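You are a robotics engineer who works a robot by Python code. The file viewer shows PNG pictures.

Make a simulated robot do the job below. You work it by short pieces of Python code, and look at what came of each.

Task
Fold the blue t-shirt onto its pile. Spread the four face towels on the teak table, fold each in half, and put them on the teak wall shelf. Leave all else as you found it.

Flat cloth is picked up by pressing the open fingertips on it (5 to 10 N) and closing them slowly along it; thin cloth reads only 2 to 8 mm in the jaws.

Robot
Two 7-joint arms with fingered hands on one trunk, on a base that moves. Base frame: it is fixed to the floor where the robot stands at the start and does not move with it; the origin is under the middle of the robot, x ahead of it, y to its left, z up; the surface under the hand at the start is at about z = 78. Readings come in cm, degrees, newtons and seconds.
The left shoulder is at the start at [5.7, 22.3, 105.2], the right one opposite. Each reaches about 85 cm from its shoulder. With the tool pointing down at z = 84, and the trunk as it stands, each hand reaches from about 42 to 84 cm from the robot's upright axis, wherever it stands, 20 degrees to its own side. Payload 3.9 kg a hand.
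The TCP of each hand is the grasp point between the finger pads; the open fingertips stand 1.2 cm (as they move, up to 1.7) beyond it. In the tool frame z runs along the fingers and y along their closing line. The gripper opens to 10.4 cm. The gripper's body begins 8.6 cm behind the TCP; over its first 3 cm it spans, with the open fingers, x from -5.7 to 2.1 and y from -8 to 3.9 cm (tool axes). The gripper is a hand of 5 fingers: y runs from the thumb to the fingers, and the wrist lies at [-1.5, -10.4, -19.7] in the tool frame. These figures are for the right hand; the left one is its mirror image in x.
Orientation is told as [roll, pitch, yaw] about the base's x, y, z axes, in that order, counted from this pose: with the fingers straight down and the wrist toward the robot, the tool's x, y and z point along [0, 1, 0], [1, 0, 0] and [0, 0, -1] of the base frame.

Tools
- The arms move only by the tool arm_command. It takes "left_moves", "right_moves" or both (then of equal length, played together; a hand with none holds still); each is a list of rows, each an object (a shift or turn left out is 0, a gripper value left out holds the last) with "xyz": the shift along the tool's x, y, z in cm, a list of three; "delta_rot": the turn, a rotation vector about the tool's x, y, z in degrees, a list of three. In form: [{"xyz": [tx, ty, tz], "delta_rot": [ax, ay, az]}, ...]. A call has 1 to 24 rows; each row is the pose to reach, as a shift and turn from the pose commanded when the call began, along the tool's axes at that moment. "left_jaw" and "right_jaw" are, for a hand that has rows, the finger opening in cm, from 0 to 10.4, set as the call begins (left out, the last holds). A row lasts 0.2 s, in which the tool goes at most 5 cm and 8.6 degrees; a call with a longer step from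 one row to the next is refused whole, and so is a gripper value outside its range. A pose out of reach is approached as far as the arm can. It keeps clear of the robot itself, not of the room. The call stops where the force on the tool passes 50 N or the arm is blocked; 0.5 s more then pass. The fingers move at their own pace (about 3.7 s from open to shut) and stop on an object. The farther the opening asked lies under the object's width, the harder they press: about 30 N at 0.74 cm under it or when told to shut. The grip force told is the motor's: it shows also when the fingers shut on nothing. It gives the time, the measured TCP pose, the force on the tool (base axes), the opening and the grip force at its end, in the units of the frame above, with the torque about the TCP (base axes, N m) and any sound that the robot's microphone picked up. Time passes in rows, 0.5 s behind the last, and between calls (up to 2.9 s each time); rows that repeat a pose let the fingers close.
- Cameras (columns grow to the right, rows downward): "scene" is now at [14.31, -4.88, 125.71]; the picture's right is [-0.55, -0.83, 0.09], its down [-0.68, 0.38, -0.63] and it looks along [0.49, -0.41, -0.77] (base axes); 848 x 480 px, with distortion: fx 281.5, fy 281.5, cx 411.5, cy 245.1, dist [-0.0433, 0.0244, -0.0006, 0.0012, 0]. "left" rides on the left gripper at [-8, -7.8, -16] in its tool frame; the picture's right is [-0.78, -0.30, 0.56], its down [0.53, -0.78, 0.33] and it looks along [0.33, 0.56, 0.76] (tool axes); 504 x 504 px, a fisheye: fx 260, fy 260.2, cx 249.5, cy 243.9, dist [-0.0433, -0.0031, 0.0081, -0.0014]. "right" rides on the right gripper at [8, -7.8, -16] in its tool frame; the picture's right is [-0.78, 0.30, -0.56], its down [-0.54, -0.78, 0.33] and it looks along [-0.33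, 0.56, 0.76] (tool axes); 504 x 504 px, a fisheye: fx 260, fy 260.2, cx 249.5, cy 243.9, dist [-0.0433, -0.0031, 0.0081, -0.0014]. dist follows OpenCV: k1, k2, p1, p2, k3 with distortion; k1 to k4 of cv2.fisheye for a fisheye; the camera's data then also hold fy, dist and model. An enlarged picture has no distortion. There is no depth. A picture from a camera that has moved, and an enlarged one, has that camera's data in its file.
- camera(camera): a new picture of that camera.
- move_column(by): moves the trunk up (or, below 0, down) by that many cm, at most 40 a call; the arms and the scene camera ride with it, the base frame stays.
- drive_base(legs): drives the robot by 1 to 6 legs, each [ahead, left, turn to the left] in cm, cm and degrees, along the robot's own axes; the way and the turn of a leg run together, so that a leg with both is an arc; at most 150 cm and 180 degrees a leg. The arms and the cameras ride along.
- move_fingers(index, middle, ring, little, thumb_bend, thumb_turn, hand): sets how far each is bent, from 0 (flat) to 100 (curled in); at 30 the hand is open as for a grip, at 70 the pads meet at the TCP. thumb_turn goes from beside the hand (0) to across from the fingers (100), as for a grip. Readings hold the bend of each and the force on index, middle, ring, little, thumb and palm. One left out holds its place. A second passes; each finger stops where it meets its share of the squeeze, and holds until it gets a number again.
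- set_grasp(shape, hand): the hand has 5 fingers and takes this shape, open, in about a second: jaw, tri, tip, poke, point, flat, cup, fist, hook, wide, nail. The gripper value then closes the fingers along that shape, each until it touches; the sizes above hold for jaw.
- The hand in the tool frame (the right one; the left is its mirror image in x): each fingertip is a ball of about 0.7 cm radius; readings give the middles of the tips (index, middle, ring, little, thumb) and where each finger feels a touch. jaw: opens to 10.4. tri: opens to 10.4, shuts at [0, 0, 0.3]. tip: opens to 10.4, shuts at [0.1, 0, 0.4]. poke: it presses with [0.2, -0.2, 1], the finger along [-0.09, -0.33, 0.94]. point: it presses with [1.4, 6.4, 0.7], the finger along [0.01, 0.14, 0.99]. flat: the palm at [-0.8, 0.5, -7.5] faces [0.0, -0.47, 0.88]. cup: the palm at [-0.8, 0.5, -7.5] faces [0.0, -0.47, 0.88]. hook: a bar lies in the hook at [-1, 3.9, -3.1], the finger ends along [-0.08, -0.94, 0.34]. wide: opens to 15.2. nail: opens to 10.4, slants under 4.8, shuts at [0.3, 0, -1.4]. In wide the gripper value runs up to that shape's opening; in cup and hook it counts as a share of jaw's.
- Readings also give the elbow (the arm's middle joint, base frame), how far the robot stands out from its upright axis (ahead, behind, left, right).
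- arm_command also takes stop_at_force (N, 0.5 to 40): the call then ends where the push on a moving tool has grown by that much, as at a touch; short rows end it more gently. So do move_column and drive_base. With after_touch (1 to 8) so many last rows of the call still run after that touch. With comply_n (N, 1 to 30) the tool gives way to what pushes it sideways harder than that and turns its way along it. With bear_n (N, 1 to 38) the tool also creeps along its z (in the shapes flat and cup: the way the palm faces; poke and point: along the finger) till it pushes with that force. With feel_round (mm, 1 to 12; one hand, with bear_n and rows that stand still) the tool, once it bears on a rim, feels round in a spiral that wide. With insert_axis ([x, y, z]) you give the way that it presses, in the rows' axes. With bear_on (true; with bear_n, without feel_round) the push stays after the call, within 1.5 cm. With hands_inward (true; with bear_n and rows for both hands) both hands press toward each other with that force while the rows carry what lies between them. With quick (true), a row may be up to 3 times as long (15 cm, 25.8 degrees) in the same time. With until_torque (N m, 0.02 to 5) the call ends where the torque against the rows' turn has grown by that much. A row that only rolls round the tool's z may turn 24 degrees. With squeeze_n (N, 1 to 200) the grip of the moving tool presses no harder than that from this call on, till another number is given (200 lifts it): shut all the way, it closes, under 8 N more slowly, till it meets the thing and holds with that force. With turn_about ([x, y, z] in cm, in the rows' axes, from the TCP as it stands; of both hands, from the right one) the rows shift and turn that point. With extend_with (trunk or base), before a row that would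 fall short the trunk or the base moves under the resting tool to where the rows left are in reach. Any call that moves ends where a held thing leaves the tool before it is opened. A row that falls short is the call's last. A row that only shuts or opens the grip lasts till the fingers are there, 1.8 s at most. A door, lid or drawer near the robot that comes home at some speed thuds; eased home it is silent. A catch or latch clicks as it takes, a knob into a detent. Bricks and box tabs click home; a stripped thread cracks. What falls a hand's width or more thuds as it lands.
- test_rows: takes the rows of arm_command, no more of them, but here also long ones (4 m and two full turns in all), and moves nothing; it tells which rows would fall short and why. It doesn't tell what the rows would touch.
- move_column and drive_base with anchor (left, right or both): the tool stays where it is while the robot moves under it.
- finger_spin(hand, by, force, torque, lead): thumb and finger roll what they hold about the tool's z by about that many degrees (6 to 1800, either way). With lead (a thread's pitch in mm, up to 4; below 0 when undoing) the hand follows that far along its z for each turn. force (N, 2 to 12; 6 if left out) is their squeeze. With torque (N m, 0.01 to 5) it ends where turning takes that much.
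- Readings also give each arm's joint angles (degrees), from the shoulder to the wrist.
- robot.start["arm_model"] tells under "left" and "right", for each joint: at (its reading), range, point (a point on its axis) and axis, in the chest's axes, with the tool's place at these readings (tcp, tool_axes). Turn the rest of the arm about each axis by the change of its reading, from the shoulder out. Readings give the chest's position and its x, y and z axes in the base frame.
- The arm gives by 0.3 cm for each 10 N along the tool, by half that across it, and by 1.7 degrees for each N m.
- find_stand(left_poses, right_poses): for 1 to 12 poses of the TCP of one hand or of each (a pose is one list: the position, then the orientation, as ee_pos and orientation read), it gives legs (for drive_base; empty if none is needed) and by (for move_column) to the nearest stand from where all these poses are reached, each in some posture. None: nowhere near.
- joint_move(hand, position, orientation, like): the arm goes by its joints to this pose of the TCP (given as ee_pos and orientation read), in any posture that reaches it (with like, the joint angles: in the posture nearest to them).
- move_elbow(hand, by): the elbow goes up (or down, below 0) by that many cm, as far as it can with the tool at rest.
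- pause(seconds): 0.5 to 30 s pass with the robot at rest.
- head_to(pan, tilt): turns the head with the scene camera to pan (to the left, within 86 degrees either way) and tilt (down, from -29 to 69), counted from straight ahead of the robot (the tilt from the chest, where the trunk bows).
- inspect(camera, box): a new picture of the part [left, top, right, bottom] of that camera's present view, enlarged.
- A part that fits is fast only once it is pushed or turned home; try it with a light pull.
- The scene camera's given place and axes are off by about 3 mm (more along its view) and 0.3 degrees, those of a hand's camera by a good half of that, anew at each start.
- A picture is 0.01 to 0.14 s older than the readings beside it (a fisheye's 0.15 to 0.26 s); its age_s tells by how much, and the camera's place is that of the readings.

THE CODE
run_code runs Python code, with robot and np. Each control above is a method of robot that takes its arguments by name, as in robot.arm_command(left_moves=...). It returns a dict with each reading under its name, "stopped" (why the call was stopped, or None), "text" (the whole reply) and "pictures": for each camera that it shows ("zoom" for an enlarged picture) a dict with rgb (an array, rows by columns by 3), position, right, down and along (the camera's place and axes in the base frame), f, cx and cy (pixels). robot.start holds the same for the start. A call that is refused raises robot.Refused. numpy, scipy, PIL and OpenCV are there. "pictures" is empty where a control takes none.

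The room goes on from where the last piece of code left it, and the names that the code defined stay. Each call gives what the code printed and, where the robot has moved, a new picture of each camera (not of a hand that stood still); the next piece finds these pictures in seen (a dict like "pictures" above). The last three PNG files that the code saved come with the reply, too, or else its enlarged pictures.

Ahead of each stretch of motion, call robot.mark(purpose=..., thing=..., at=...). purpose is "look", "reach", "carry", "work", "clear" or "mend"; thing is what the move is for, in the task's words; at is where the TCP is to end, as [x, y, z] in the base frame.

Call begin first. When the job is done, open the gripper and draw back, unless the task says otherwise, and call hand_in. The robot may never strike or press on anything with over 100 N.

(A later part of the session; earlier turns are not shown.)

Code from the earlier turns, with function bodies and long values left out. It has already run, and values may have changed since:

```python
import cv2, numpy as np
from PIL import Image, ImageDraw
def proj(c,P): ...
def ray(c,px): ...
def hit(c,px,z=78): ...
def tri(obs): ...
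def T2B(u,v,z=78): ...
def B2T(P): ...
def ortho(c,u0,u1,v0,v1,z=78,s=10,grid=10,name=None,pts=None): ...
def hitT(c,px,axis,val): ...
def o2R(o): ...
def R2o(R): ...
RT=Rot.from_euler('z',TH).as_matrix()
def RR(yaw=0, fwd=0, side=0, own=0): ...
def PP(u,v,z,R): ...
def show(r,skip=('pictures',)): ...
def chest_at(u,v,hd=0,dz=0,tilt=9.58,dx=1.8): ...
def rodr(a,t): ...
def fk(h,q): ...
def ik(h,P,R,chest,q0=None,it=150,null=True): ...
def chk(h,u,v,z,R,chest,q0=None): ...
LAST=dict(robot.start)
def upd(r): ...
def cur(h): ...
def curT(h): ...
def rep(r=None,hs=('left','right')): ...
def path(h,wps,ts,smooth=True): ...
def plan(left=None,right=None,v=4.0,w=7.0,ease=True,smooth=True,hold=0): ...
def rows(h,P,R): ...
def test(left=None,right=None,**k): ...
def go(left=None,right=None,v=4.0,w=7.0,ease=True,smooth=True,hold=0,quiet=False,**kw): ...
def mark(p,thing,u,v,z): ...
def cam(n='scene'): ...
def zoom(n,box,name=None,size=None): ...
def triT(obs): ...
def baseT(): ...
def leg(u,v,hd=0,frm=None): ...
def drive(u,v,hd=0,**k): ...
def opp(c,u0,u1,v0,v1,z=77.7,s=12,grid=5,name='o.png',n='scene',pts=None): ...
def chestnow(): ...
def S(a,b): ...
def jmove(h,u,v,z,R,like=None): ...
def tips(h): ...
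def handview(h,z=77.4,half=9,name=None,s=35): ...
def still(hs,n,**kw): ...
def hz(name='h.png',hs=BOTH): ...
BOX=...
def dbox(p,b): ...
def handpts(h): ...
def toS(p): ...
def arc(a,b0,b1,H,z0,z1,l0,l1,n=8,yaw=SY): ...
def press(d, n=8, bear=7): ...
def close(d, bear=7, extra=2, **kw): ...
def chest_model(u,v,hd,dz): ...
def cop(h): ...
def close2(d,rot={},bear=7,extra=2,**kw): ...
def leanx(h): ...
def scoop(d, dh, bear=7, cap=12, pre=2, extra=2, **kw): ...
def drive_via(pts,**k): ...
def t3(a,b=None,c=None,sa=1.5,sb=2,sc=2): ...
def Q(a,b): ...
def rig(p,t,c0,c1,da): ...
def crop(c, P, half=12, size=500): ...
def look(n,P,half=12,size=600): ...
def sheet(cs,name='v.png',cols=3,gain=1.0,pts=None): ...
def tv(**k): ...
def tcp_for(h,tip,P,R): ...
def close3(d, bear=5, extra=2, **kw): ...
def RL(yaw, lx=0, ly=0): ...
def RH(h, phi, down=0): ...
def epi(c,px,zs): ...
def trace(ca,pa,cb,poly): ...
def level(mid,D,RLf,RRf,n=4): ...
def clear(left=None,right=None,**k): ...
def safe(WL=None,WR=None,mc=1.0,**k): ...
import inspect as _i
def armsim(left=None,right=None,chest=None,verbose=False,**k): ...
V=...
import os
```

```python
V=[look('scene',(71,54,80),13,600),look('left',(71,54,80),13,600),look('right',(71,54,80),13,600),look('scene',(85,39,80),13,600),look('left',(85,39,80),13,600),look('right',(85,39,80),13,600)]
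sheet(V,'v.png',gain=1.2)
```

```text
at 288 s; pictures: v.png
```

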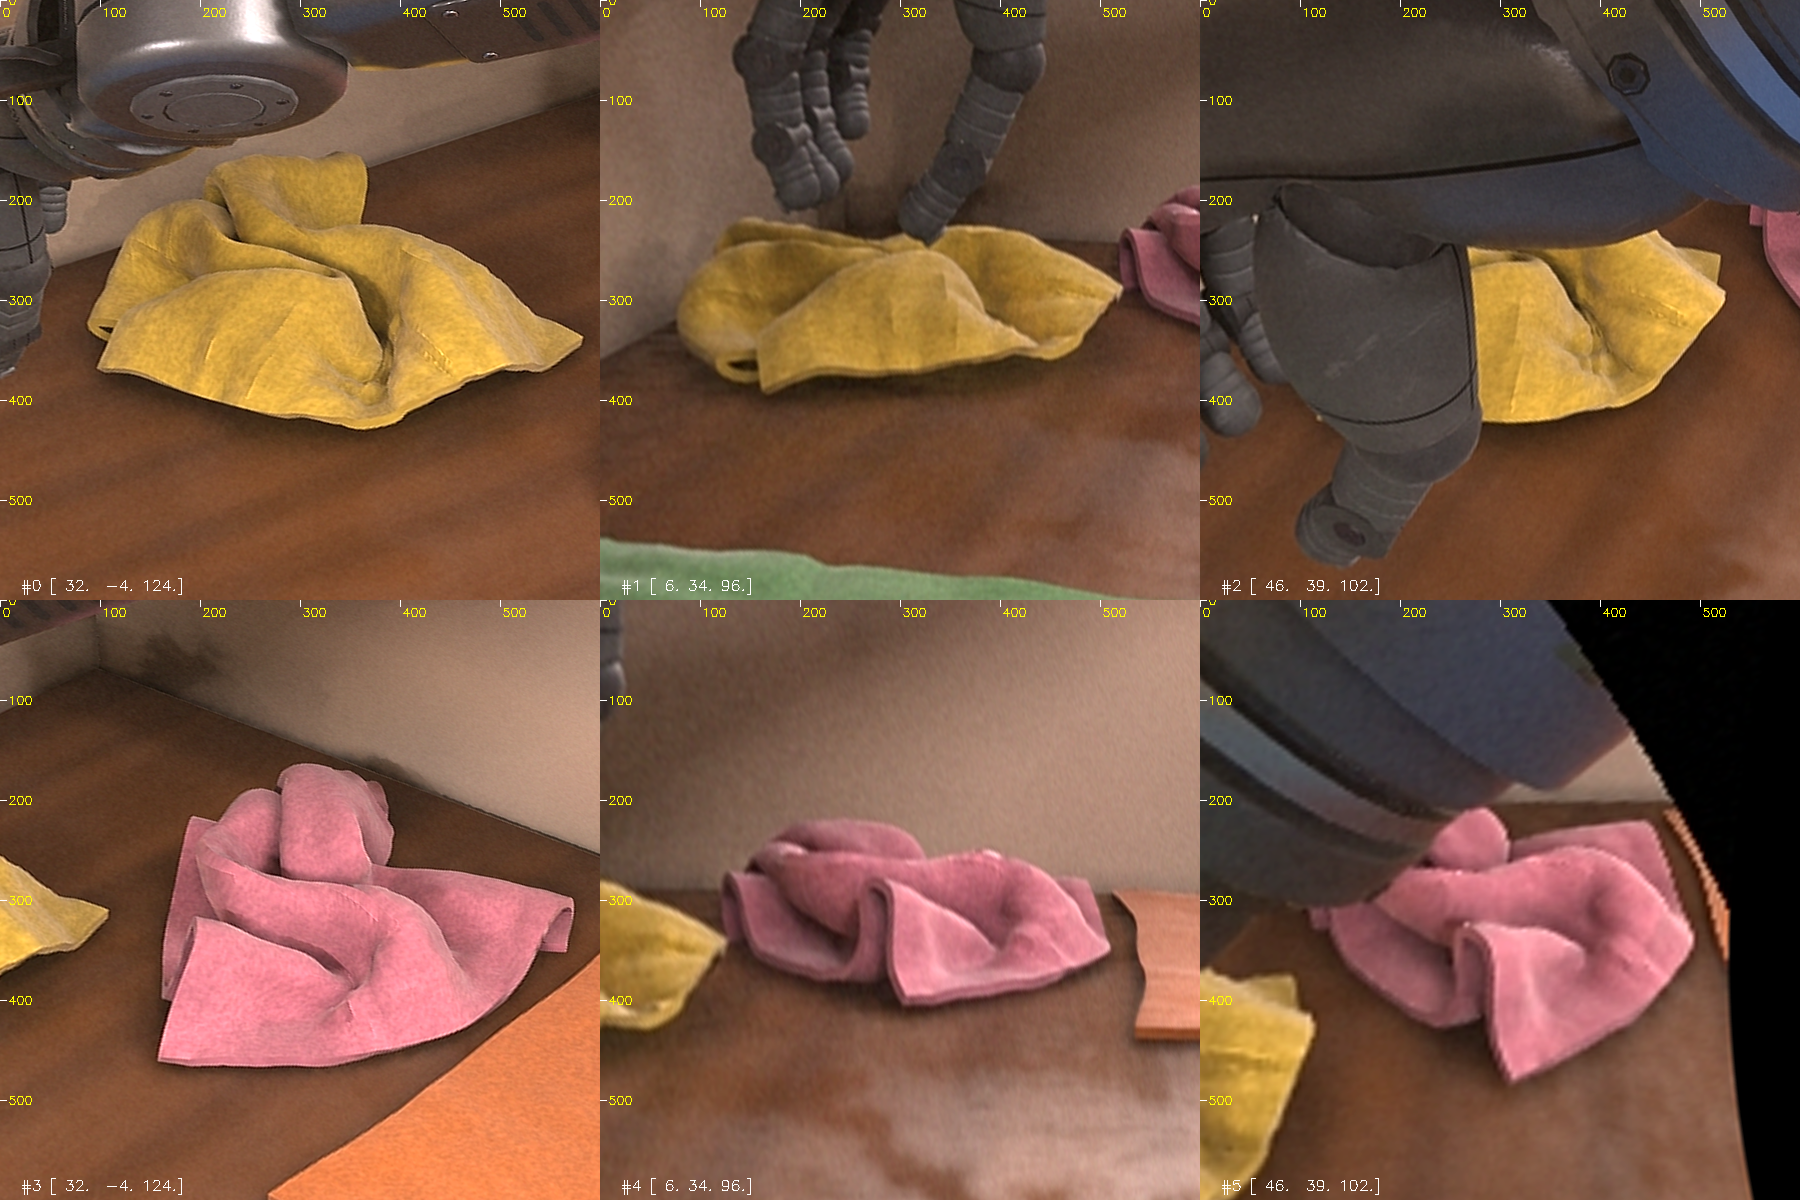

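```python
print('A',tv(v0=(98,369),v1=(165,390)))
print('B',tv(v0=(582,340),v2=(520,256)))
print('B1',tv(v0=(540,371),v2=(525,298),v1=(520,293)))
print('dip',tv(v0=(360,428),v1=(450,357),v2=(425,403)))
print('A side',tv(v0=(110,335),v1=(160,345)))
print('loop',tv(v0=(100,330),v1=(133,372)))
print('C',tv(v3=(160,460),v4=(305,402),v5=(312,480)))
print('C pleat',tv(v3=(195,320),v4=(280,281),v5=(265,325)))
print('D',tv(v3=(568,302),v5=(450,222),v4=(488,280)))
```

```text
A (array([62.5, 56.9, 78. ]), array([0.8, 0.9]))
B (array([81.8, 47.5, 77.9]), array([7.5, 6.6]))
B1 (array([77.3, 45.5, 79.2]), array([10.9,  8.5,  7.4]))
dip (array([69.3, 47.1, 78.4]), array([6.8, 2.6, 6.5]))
A side (array([63.3, 57.3, 79.5]), array([5.2, 5.6]))
loop (array([63.7, 58.8, 78.4]), array([2.1, 2.2]))
C (array([75.2, 38.3, 77.9]), array([7.6, 5.1, 9.1]))
C pleat (array([79.3, 39.8, 81.9]), array([ 7. , 10.5, 14.5]))
D (array([93.9, 30.9, 79.2]), array([9.2, 9.7, 6.4]))
at 288 s; pictures: none, as the robot has not moved
```

```python
def jsim(h,q1,ch=None,n=12,verbose=False):
    ch=ch or chestnow(); cp,C=ch; q0=np.array(LAST[h+'_joint angles'],float); worst={}
    for t in np.linspace(0,1,n+1):
        p,Rc,pts,ax=fk(h,q0+(np.array(q1)-q0)*t); P=C@p+cp; R=C@Rc; e=B2T(C@pts[3]+cp); w=B2T(C@pts[5]+cp)
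        L=[(B2T(P+R@q),r,nm) for q,r,nm in handpts(h)]+[(B2T(P),2,'tcp'),(e,6.5,'elb')]+[(e*(1-s)+w*s,5,'fore') for s in(.25,.5,.75)]
        for x,r,nm in L:
            for bn,b in BOX.items():
                d=float(dbox(x,b)-r)
                if d<worst.get(bn,(99,))[0]: worst[bn]=(round(d,1),nm,round(t,2))
        if verbose: print(round(t,2),B2T(P).round(1),e.round(0),w.round(0))
    print(h,'jsim',{a:b for a,b in worst.items() if b[0]<6}); return min(b[0] for b in worst.values())
RB=RL(12,0,8)
s=chk('right',78.9,47.5,85,RB,chestnow(),[70,25,-50,50,50,-60,20])
s2=chk('right',78.9,47.5,79.4,RB,chestnow(),s['q'])
jsim('right',s['q'],verbose=True)
W=[[66,47,88,RL(6,0,4)],[78.9,47.5,85,RB]]
armsim(None,W,verbose=True); safe(None,W)
```

```text
right (78.9, 47.5, 85) err 0.0 0.0 q [ 77.  52. -47.  62.  65. -67. -13.] elb [79.  7. 98.] wr [ 80.  37. 105.] marg 48
right (78.9, 47.5, 79.4) err 0.0 0.0 q [ 69.  50. -43.  61.  63. -62. -14.] elb [78.  7. 95.] wr [80. 37. 99.] marg 53
0.0 [53.8 49.9 88.1] [ 73.  13. 114.] [ 55.  36. 105.]
0.08 [54.  50.6 88.5] [ 73.  13. 112.] [ 56.  36. 106.]
0.17 [54.7 51.3 88.9] [ 74.  13. 111.] [ 56.  37. 106.]
0.25 [55.8 51.8 89.2] [ 74.  13. 109.] [ 57.  38. 106.]
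0.33 [57.3 52.2 89.4] [ 75.  13. 108.] [ 59.  38. 107.]
0.42 [59.2 52.4 89.4] [ 75.  12. 106.] [ 61.  39. 107.]
0.5 [61.4 52.4 89.2] [ 76.  12. 105.] [ 63.  39. 107.]
0.58 [63.9 52.3 88.9] [ 76.  11. 104.] [ 65.  39. 107.]
0.67 [66.7 51.8 88.4] [ 77.  11. 102.] [ 68.  39. 107.]
0.75 [69.6 51.2 87.7] [ 77.  10. 101.] [ 70.  39. 107.]
0.83 [72.7 50.2 86.9] [ 78.   9. 100.] [ 73.  39. 106.]
0.92 [75.8 49.  86. ] [78.  8. 99.] [ 77.  38. 105.]
1.0 [78.9 47.5 85. ] [79.  7. 98.] [ 80.  37. 105.]
right jsim {'teak': (2.7, 'wrist', np.float64(0.5)), 'table': (5.0, 'tcp', np.float64(1.0))}
right 0 [ 74.   11.8 114.2] [ 122.   40. -125.   88.   65.  -41.   64.] 0.0
right 1 [ 75.2  10.7 114.4] [ 124.   43. -126.   87.   71.  -41.   55.] 0.0
right 2 [ 76.5   9.5 114.3] [ 125.   46. -127.   84.   81.  -41.   41.] 0.0
right 3 [ 77.5   8.6 113.9] [ 125.   49. -126.   79.   90.  -44.   26.] 0.0
right 4 [ 78.8   7.4 112.8] [ 123.   52. -126.   76.   94.  -43.   15.] 0.0
right 5 [ 79.6   6.9 111.6] [ 121.   54. -124.   71.   98.  -42.    4.] 0.0
right 6 [ 79.8   6.9 110.7] [ 118.   55. -123.   67.  102.  -41.   -4.] 0.0
right 7 [ 79.8   7.2 109.9] [ 116.   55. -121.   62.  105.  -41.  -10.] 0.0
right arm {'teak': (2.3, 3, 0.75)} end elb [ 80.   7. 110.] q [ 116.   55. -121.   62.  105.  -41.  -10.] marg 26
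right {'teak': (2.0, 'wrist')}
N 8 ['every row is in reach']
at 288 s; pictures: scene
```

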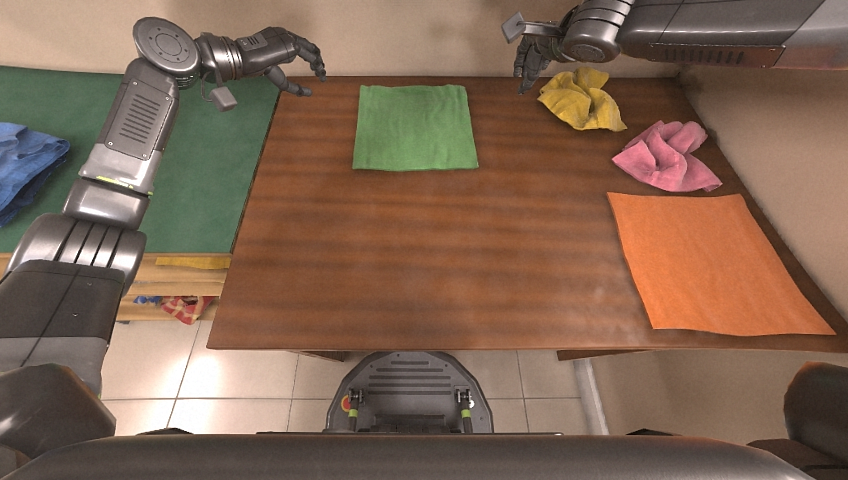

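```python
s=chk('right',78.9,47.5,84,RB,chestnow(),[70,25,-50,50,50,-60,20])
if jsim('right',s['q'])>2:
    mark('reach','yellow face towel',78.9,47.5,79.5)
    jmove('right',78.9,47.5,84,RB,like=s['q'])
handview('right',z=78.8,name='o.png'); V=[look('right',(79,47.5,80),7),look('scene',(79,47.5,80),7),look('left',(79,47.5,80),7)]; sheet(V,gain=1.3)
print(tips('right').round(1))
```

```text
right (78.9, 47.5, 84) err 0.0 0.0 q [ 75.  52. -46.  62.  65. -66. -13.] elb [79.  7. 98.] wr [ 80.  37. 104.] marg 49
right jsim {'teak': (3.2, 'wrist', np.float64(0.5)), 'table': (4.0, 'tcp', np.float64(1.0))}
  | stops so far: 1
right T [78.88 47.48 84.05] ori [-8. -0. 12.] F [0.1, -0.4, 0.4] w 2.46 gf 0.1 ff [0.0, 0.0, 0.0, 0.0, 0.0, 0.1] elb [79.  7. 98.] q [ 75.  52. -46.  64.  64. -66. -12.]
base [ 31.7 -18.7] -0.1 chest [ 32.  -16.4 105.7] t 291.1
[[77.9 49.3 83.5]
 [79.6 49.7 83.8]
 [81.1 50.1 84.3]
 [82.3 50.5 85.8]
 [79.4 45.4 83.7]]
at 291 s; pictures: scene, right, o.png, v.png
```

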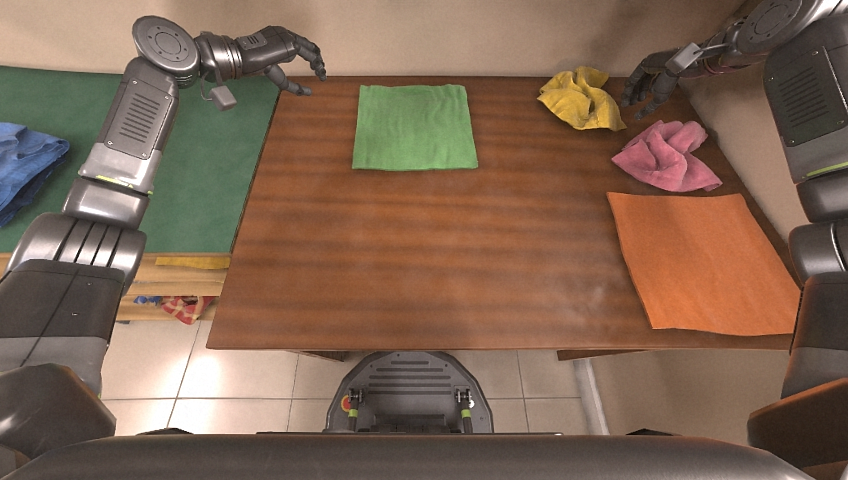

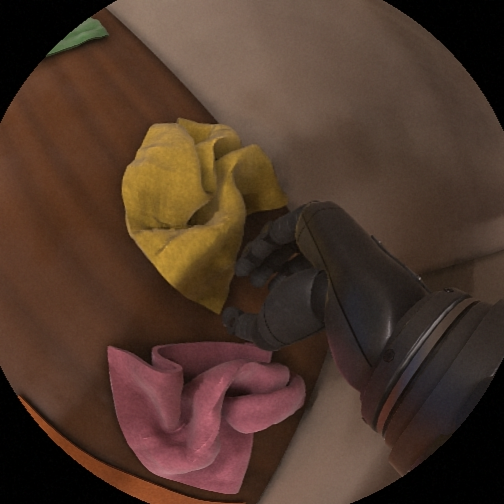

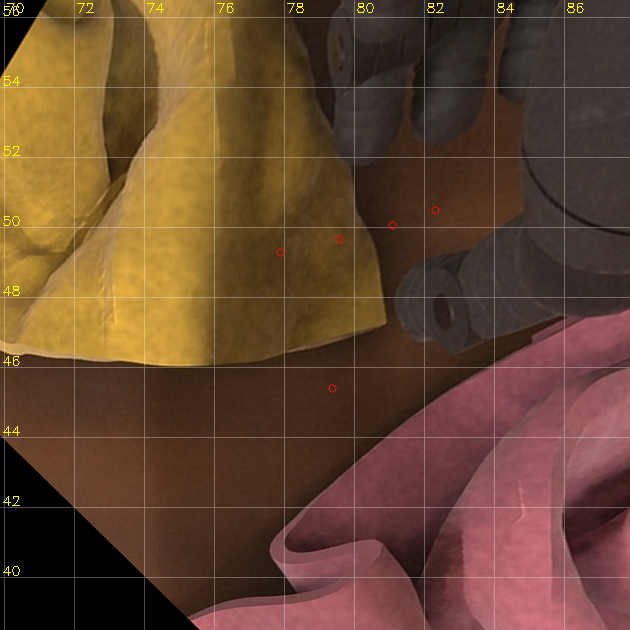

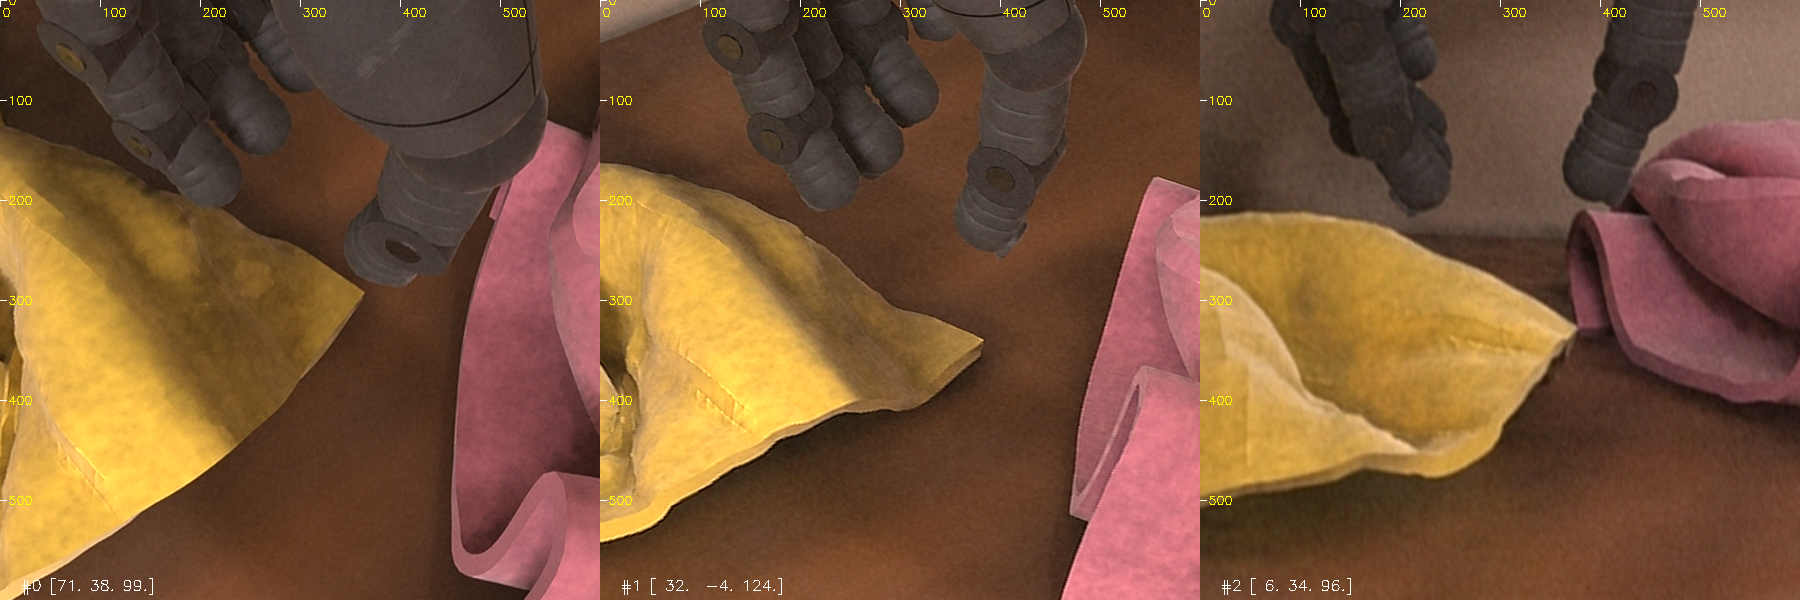

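```python
go(None,[[78.4,47.85,80.6,RB]],v=2,quiet=True)
press({'right':[0,0]},8,7)
print(tips('right').round(2)); hz('h2.png',('right',))
close({'right':1})
hz('h.png',('right',)); V=[look('scene',(79,48.5,80),7),look('left',(79,48.5,80),7)]; sheet(V,gain=1.3)
```

```text
| right joints allow a turn about the tool's z of: [110.0, -40.0]
  | stops so far: 1
right T [78.62 48.02 79.54] ori [-8. -1. 12.] F [0.3, -0.6, 5.9] w 2.53 gf 0.1 ff [0.0, 0.0, 0.0, 0.1, 0.1, 0.1] elb [79.  7. 96.] q [ 70.  50. -45.  61.  64. -60. -14.]
base [ 31.7 -18.7] -0.1 chest [ 31.9 -16.5 105.7] t 295.0
[[77.67 49.79 79.06]
 [79.38 50.14 79.27]
 [80.83 50.58 79.83]
 [82.07 51.01 81.25]
 [79.1  45.93 79.19]]
  | right joints allow a turn about the tool's z of: [110.0, -30.0]
  | stops so far: 1
right T [78.39 49.19 79.62] ori [-8. -0. 12.] F [-0.7, -1.6, 7.4] w 0.0 gf 30.0 ff [0.0, 0.1, 0.0, 0.1, 0.0, 0.0] elb [78.  8. 96.] q [ 72.  48. -46.  57.  64. -60. -15.]
base [ 31.7 -18.7] -0.1 chest [ 31.9 -16.5 105.7] t 296.8
at 297 s; pictures: scene, right, h2.png, h.png, v.png
```

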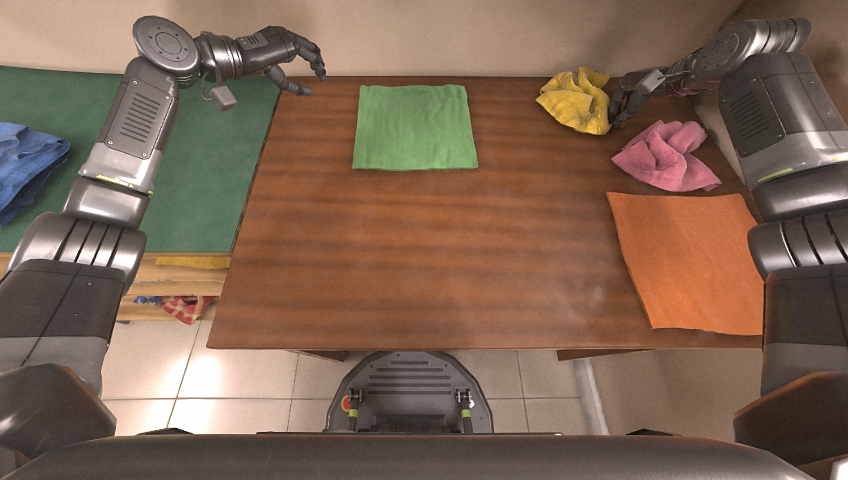

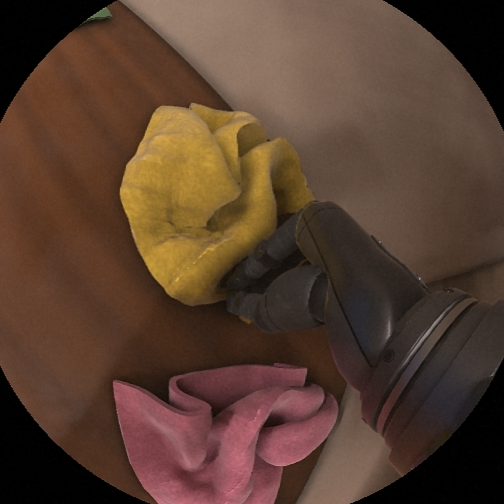

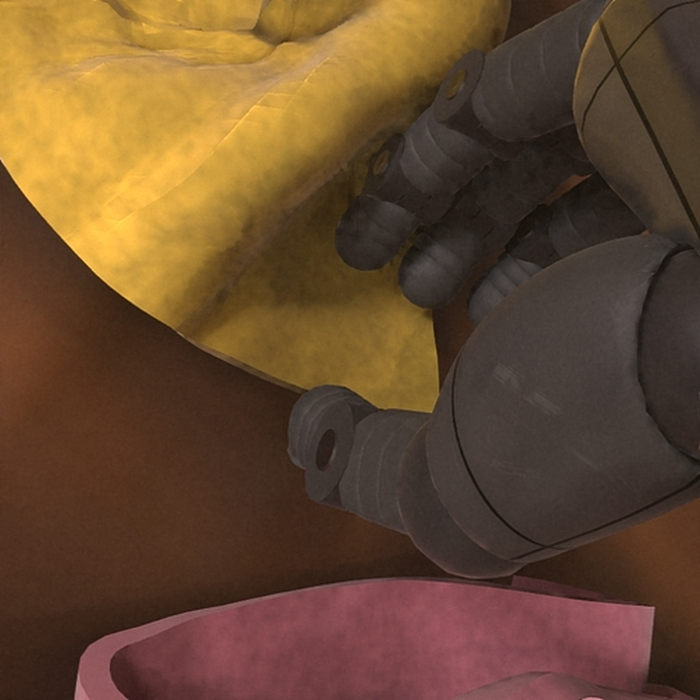

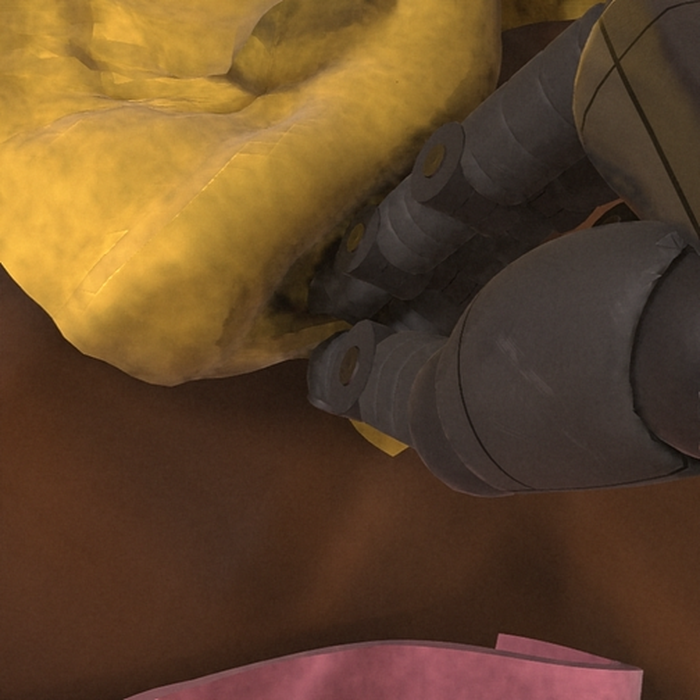

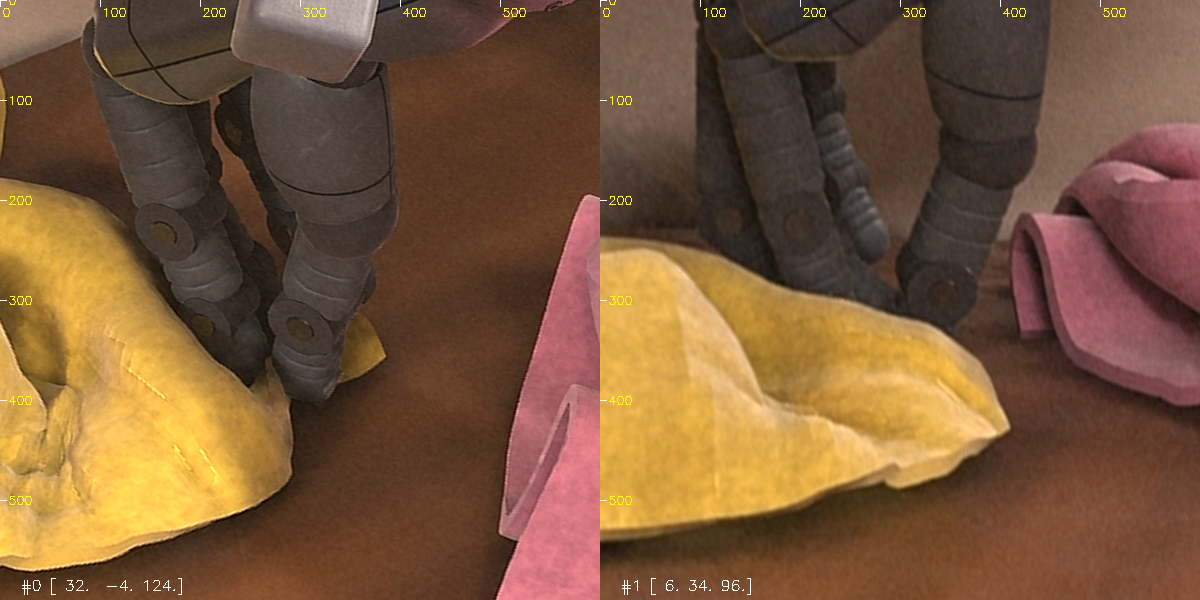

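```python
mark('carry','yellow face towel',65,37,94)
go(None,[[78.0,48.8,82,RB],[76.5,47.3,85.5,RR(10,6,6)]],v=1.6)
hz('h.png',('right',)); P=curT('right'); V=[look('scene',P,7),look('left',P,7)]; sheet(V,gain=1.3)
```

```text
| right joints allow a turn about the tool's z of: [130.0, -50.0]
  | stops so far: 1
right T [76.42 47.32 85.03] ori [-7. -4. 11.] F [-0.3, -0.3, 0.2] w 0.0 gf 29.9 ff [0.0, 0.0, 0.0, 0.1, 0.1, 0.0] elb [80.  6. 97.] q [ 72.  54. -43.  72.  62. -64.  -4.]
base [ 31.7 -18.7] -0.1 chest [ 32.  -16.4 105.7] t 298.3
at 298 s; pictures: scene, right, h.png, v.png
```

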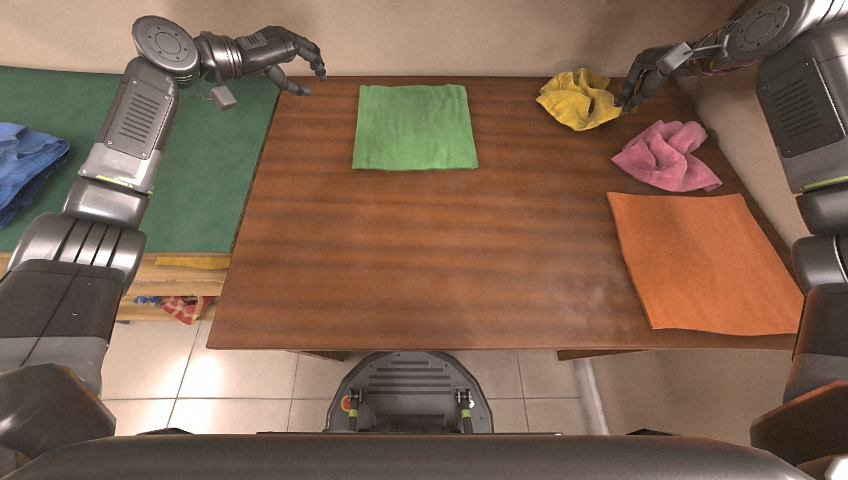

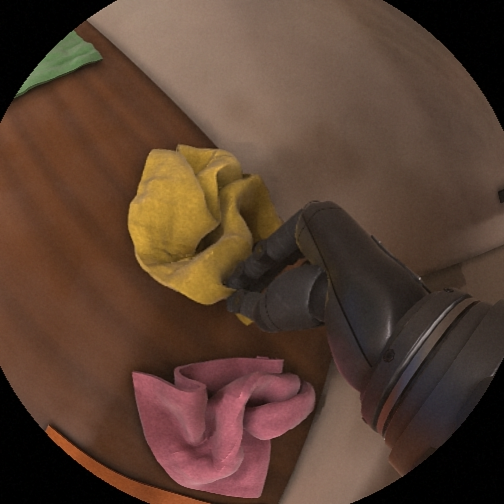

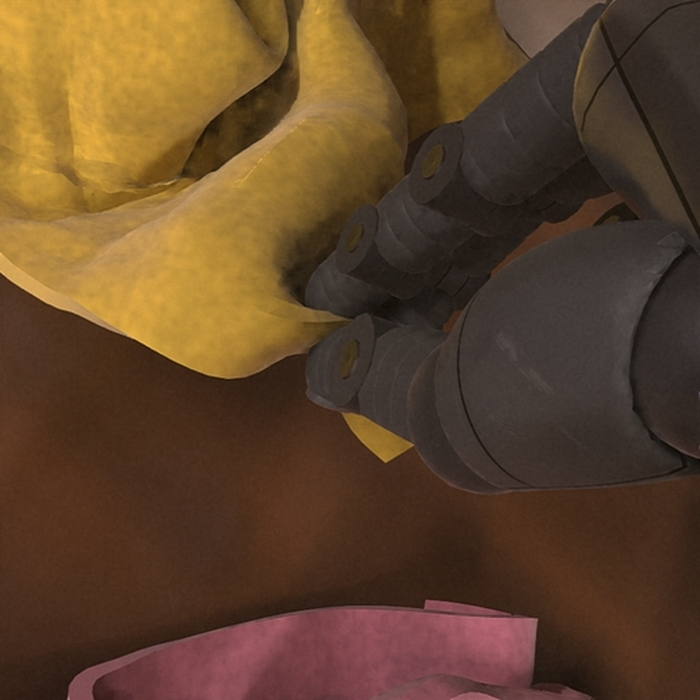

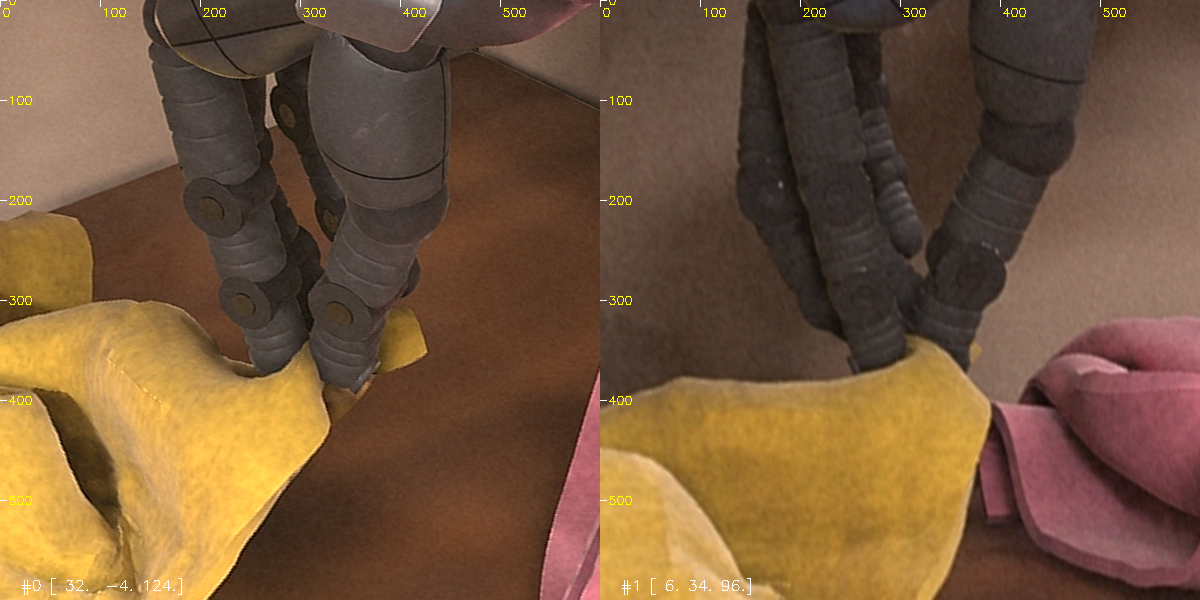

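```python
W=[[71,42.5,90,RR(5,18,4)],[64.5,37,94,RR(0,30,0)]]
a=armsim(None,W,v=2.5); b=safe(None,W,v=2.5)
if a>1 and b: go(None,W,v=2.5)
hz('h.png',('right',)); print(LAST['stands out'])
```

```text
right arm {} end elb [85. -4. 98.] q [ 51.  72. -33. 124.  35. -58.  53.] marg 20
right {'teak': (4.3, 'wrist')}
N 9 ['every row is in reach']
  | right joints allow a turn about the tool's z of: [60.0, -220.0]
  | stops so far: 1
right T [64.5  36.98 93.92] ori [  0. -30.  -0.] F [0.0, -0.2, -0.3] w 0.0 gf 29.8 ff [0.0, 0.0, 0.0, 0.1, 0.0, 0.0] elb [85. -4. 98.] q [ 52.  72. -33. 125.  35. -58.  53.]
base [ 31.7 -18.7] -0.1 chest [ 31.9 -16.4 105.6] t 300.6
[73.0, 42.0, 49.0, 61.0]
at 301 s; pictures: scene, right, h.png
```

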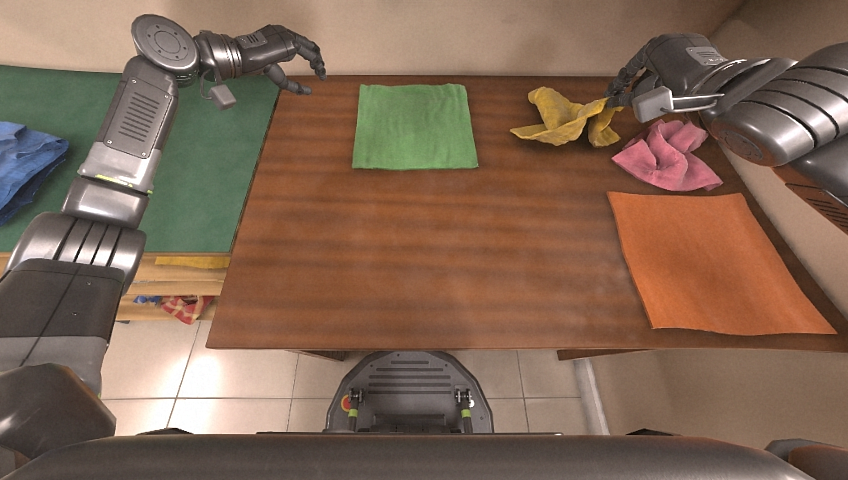

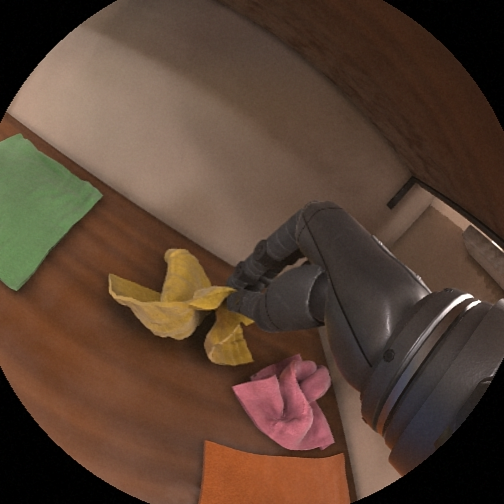

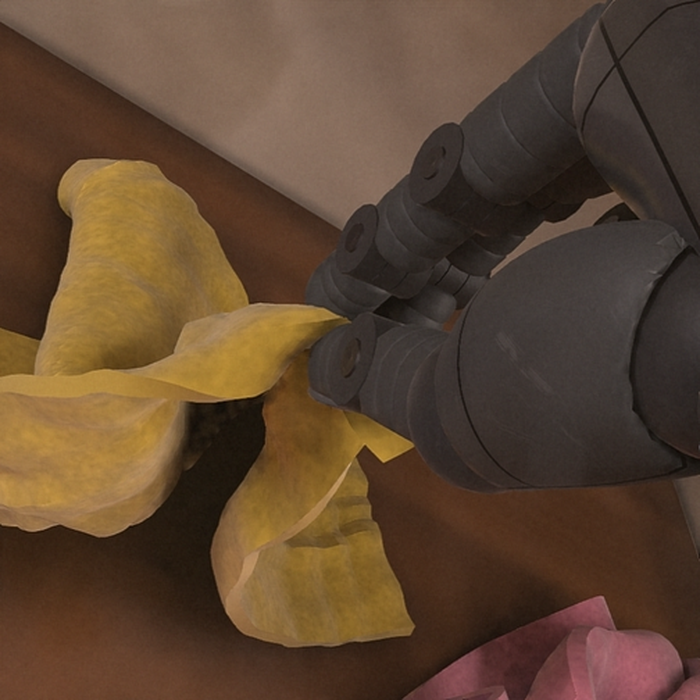

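```python
mark('carry','yellow face towel',50,19.5,109)
drive(17,-36,0)
r=upd(robot.move_column(by=15.5)); rep(r)
hz('h.png',('right',))
```

```text
| stops so far: 1
left T [-1.99 32.65 87.16] ori [  6. -31. -57.] F [0.0, 1.0, -0.5] w 2.58 gf 0.0 ff [0.0, 0.0, 0.1, 0.0, 0.0, 0.0] elb [-24.  -7.  91.] q [ 64.  37. -34.  72.  96. -53. -51.]
right T [49.99 19.86 93.94] ori [ -0. -30.   0.] F [0.0, -0.3, 0.0] w 0.0 gf 30.2 ff [0.0, 0.0, 0.0, 0.0, 0.1, 0.0] elb [ 71. -21.  98.] q [ 52.  72. -33. 125.  35. -58.  53.]
base [ 17.2 -35.3] 0.0 chest [ 17.4 -33.6 105.6] t 303.2
  | stops so far: 1
left T [ -1.89  32.66 102.58] ori [  6. -31. -57.] F [-0.1, 1.4, -0.8] w 2.58 gf 0.2 ff [0.0, 0.1, 0.0, 0.0, 0.0, 0.0] elb [-17.  -8. 106.] q [ 57.  23. -17.  55.  82. -65. -61.]
right T [ 50.06  19.85 109.37] ori [  0. -30.   0.] F [0.0, -0.5, 0.0] w 0.0 gf 30.3 ff [0.0, 0.0, 0.0, 0.0, 0.1, 0.0] elb [ 67. -22. 108.] q [ 38.  57. -22. 116.  33. -62.  38.]
base [ 17.3 -35.3] 0.0 chest [ 17.4 -38.  121.4] t 305.7
at 306 s; pictures: scene, right, left, h.png
```

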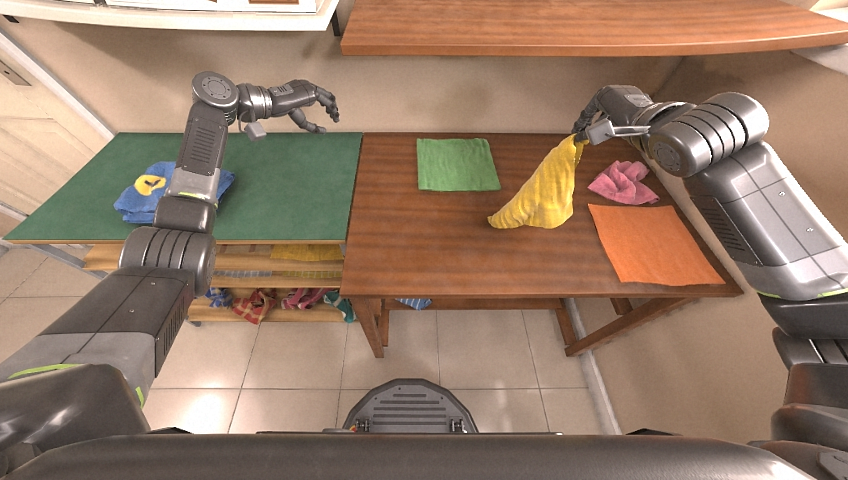

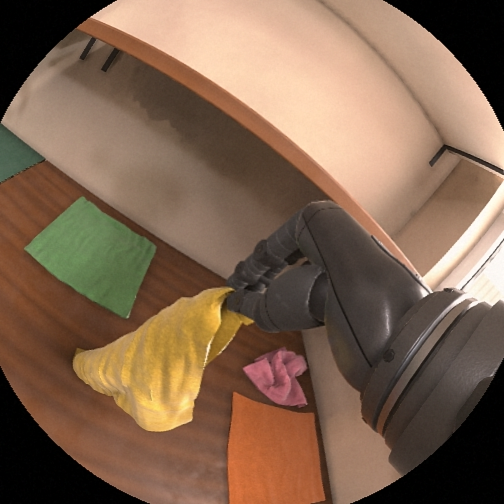

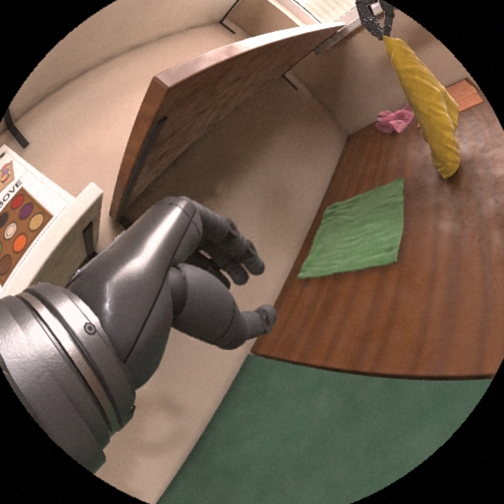

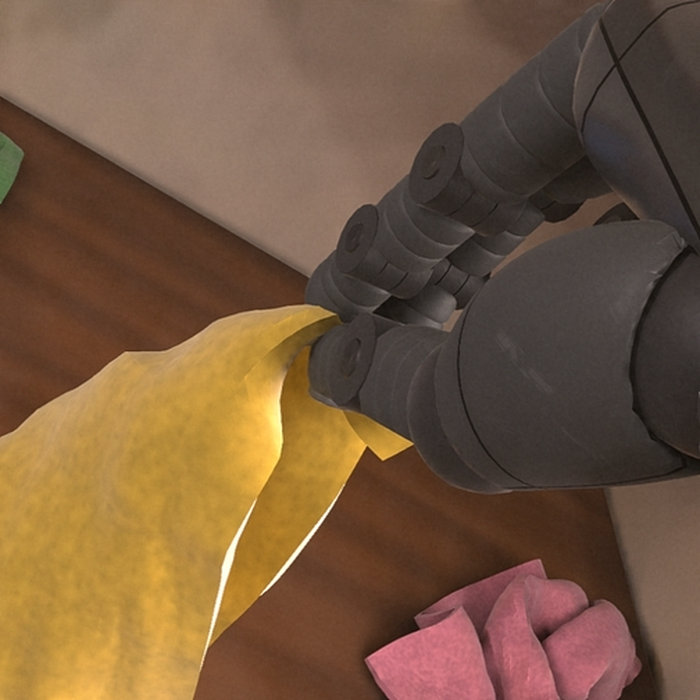

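```python
P=(49,19,93); V=[look('scene',P,18),look('left',P,18),look('right',P,14)]; sheet(V,gain=1.1)
```

```text
at 308 s; pictures: v.png
```

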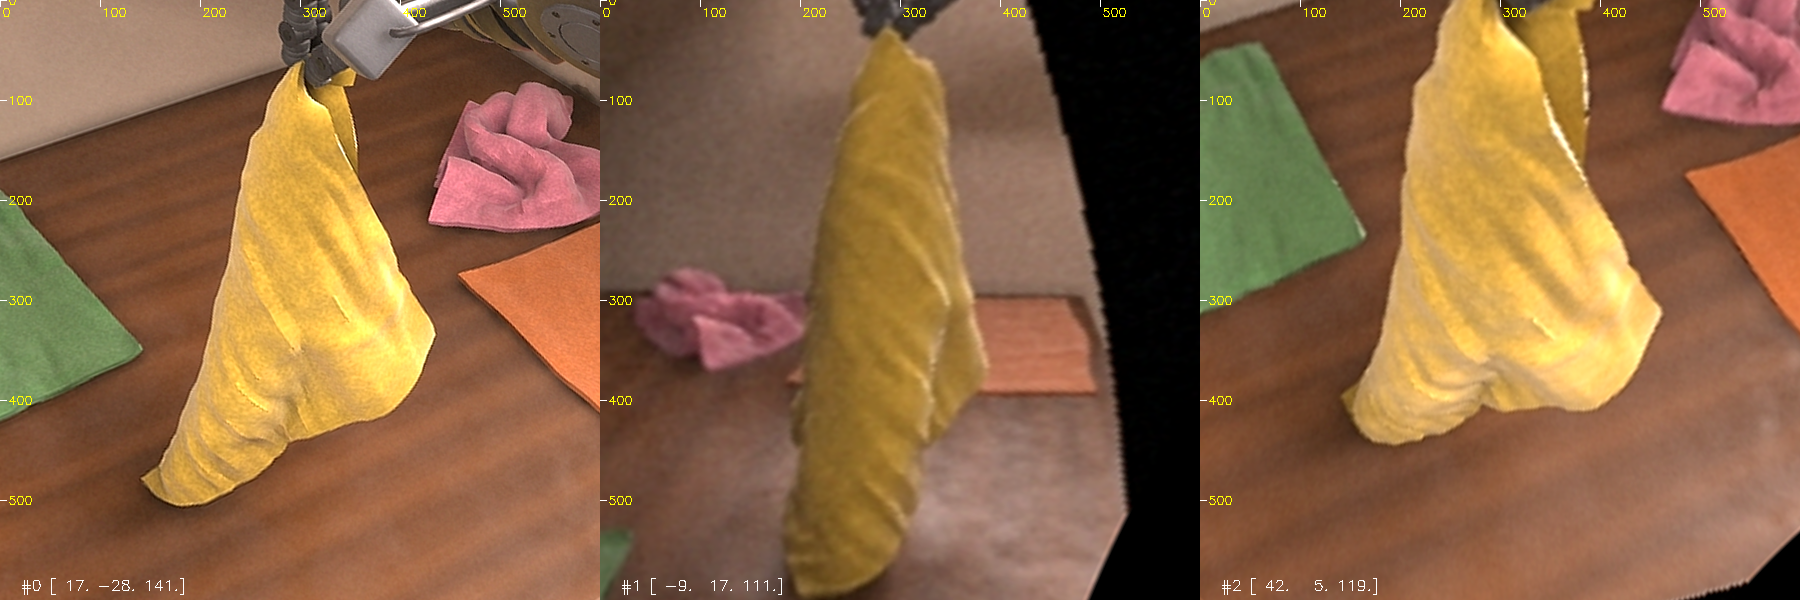

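```python
print('A',tv(v0=(435,335),v1=(388,370),v2=(461,312)))
for yaw in (-60,-80):
  for lean in ((10,0),(15,-15),(0,-20)):
    print(yaw,lean); chk('right',36,18,117.5,RR(yaw,*lean),chestnow(),LAST['right_joint angles'])
W=[[45,19,115,RR(-25,22,-5)],[36,18,117.5,RR(-70,12,-15)]]
armsim(None,W,v=2.5,verbose=True); safe(None,W,v=2.5)
```

```text
A (array([57.3, 15.5, 87.2]), array([17.4, 41.7, 32.9]))
-60 (10, 0)
right (36, 18, 117.5) err 0.0 0.0 q [ 115.   29.  -97.   93.   70. -108.  118.] elb [ 54.  -7. 133.] wr [ 28.   8. 136.] marg 7
-60 (15, -15)
right (36, 18, 117.5) err 0.0 0.0 q [ 109.   38.  -87.   99.   70. -103.  124.] elb [ 58.  -8. 130.] wr [ 32.   7. 136.] marg 12
-60 (0, -20)
right (36, 18, 117.5) err 0.0 0.0 q [ 111.   35.  -89.   85.   84. -102.  110.] elb [ 57.  -8. 131.] wr [ 35.  11. 139.] marg 13
-80 (10, 0)
right (36, 18, 117.5) err 6.8 8.4 q [  68.  -21.    7.   84.  -74. -113.   47.] elb [ 28.  -5. 111.] wr [ 30.  12. 136.] marg 2
-80 (15, -15)
right (36, 18, 117.5) err 0.0 0.0 q [ 114.   32.  -94.   90.   81. -106.  139.] elb [ 55.  -8. 133.] wr [ 31.  10. 138.] marg 9
-80 (0, -20)
right (36, 18, 117.5) err 0.0 0.0 q [ 114.   29.  -95.   75.   92. -109.  124.] elb [ 54.  -7. 133.] wr [ 33.  15. 139.] marg 6
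right 0 [ 65.9 -20.2 107.8] [ 41.  55. -23. 116.  32. -69.  42.] 0.0
right 1 [ 64.9 -18.4 107.8] [ 45.  52. -24. 117.  31. -76.  45.] 0.0
right 2 [ 63.6 -16.4 107.9] [ 49.  49. -25. 117.  30. -84.  49.] 0.0
right 3 [ 62.1 -14.2 108.3] [ 53.  45. -26. 116.  28. -92.  54.] 0.0
right 4 [ 60.3 -12.1 108.8] [  57.   41.  -27.  115.   26. -100.   59.] 0.0
right 5 [ 58.3 -10.  109.5] [  61.   36.  -29.  113.   24. -108.   64.] 0.0
right 6 [ 56.7  -8.2 110.9] [  65.   33.  -32.  110.   24. -113.   71.] 0.5
right 7 [ 56.9  -7.3 114.1] [  73.   34.  -40.  107.   30. -113.   84.] 1.8
right 8 [ 57.8  -7.  118.6] [  82.   36.  -53.  103.   42. -113.   98.] 1.7
right 9 [ 57.9  -6.9 122.5] [  91.   37.  -64.  100.   52. -113.  109.] 0.9
right 10 [ 57.4  -6.8 125. ] [  97.   36.  -71.   97.   59. -113.  116.] 0.5
right 11 [ 56.7  -6.6 126.6] [ 101.   35.  -75.   94.   64. -113.  122.] 0.3
right 12 [ 55.9  -6.4 127.7] [ 103.   33.  -78.   92.   69. -113.  126.] 0.2
right arm {} end elb [ 56.  -6. 128.] q [ 103.   33.  -78.   92.   69. -113.  126.] marg 2
right {}
N 13 ['every row is in reach']
at 308 s; pictures: scene
```

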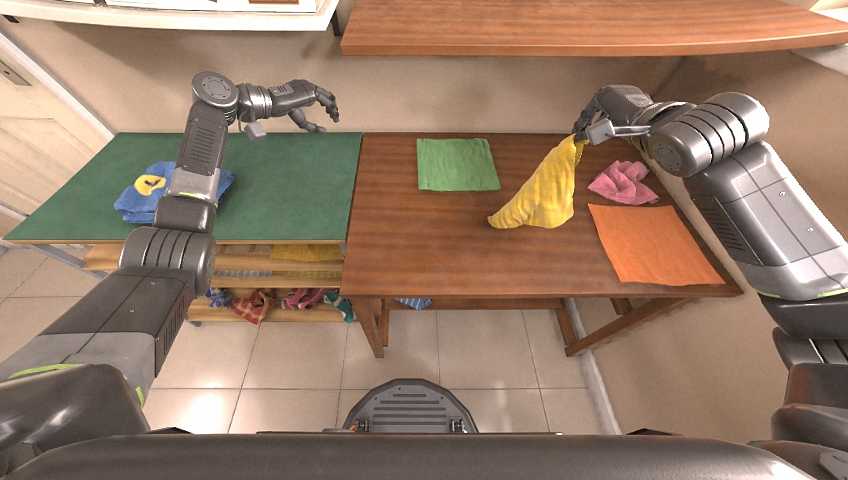

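```python
for u in (38,44):
  for o in ((-30,25,35),(-40,20,30),(-20,30,40),(-45,30,20),(0,35,45)):
    print(o,end=' '); s=ik('right',T2B(u,18,114),RR(*o),chestnow(),LAST['right_joint angles'],null=False); print(u,'err %.1f'%s['err'],s['q'].round(0),s['elbow'].round(0),s['wrist'].round(0),'marg %.0f'%s['marg'],(RT.T@RR(*o))[:,2].round(2),(RT.T@RR(*o))[:,1].round(2))
```

```text
(-30, 25, 35) 38 err 0.0 [  58.   22.  -48.  115.  -19. -113.   37.] [ 51.  -7. 106.] [ 27.   1. 123.] marg 2 [ 0.42 -0.52 -0.74] [ 0.78 -0.2   0.59]
(-40, 20, 30) 38 err 0.0 [  51.    7.  -33.  109.  -38. -113.   30.] [ 42.  -8. 102.] [ 25.   3. 125.] marg 2 [ 0.34 -0.47 -0.81] [ 0.72 -0.43  0.55]
(-20, 30, 40) 38 err 0.0 [  61.   30.  -54.  120.  -12. -106.   34.] [ 54.  -8. 108.] [ 29.  -1. 122.] marg 9 [ 0.5  -0.56 -0.66] [0.81 0.04 0.58]
(-45, 30, 20) 38 err 0.0 [  51.   15.  -37.  116.  -28. -113.   51.] [ 47.  -8. 102.] [ 28.   1. 124.] marg 2 [ 0.5  -0.3  -0.81] [ 0.61 -0.54  0.57]
(0, 35, 45) 38 err 0.0 [ 62.  37. -54. 124.   0. -95.  18.] [ 58. -10. 109.] [ 32.  -2. 122.] marg 20 [ 0.57 -0.58 -0.58] [0.82 0.41 0.41]
(-30, 25, 35) 44 err 0.0 [  59.   34.  -48.  119.   -9. -109.   42.] [ 57. -10. 108.] [ 33.   1. 123.] marg 6 [ 0.42 -0.52 -0.74] [ 0.78 -0.2   0.59]
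(-40, 20, 30) 44 err 0.0 [  52.   20.  -33.  113.  -25. -113.   35.] [ 50.  -9. 103.] [ 31.   3. 125.] marg 2 [ 0.34 -0.47 -0.81] [ 0.72 -0.43  0.55]
(-20, 30, 40) 44 err 0.0 [  56.   39.  -48.  123.   -7. -100.   33.] [ 59. -12. 108.] [ 35.  -1. 122.] marg 15 [ 0.5  -0.56 -0.66] [0.81 0.04 0.58]
(-45, 30, 20) 44 err 0.0 [  55.   31.  -40.  119.  -12. -112.   60.] [ 55. -10. 106.] [ 34.   1. 124.] marg 3 [ 0.5  -0.3  -0.81] [ 0.61 -0.54  0.57]
(0, 35, 45) 44 err 0.0 [ 57.  47. -48. 126.   5. -87.  17.] [ 63. -14. 110.] [ 38.  -2. 122.] marg 18 [ 0.57 -0.58 -0.58] [0.82 0.41 0.41]
at 308 s; pictures: none, as the robot has not moved
```

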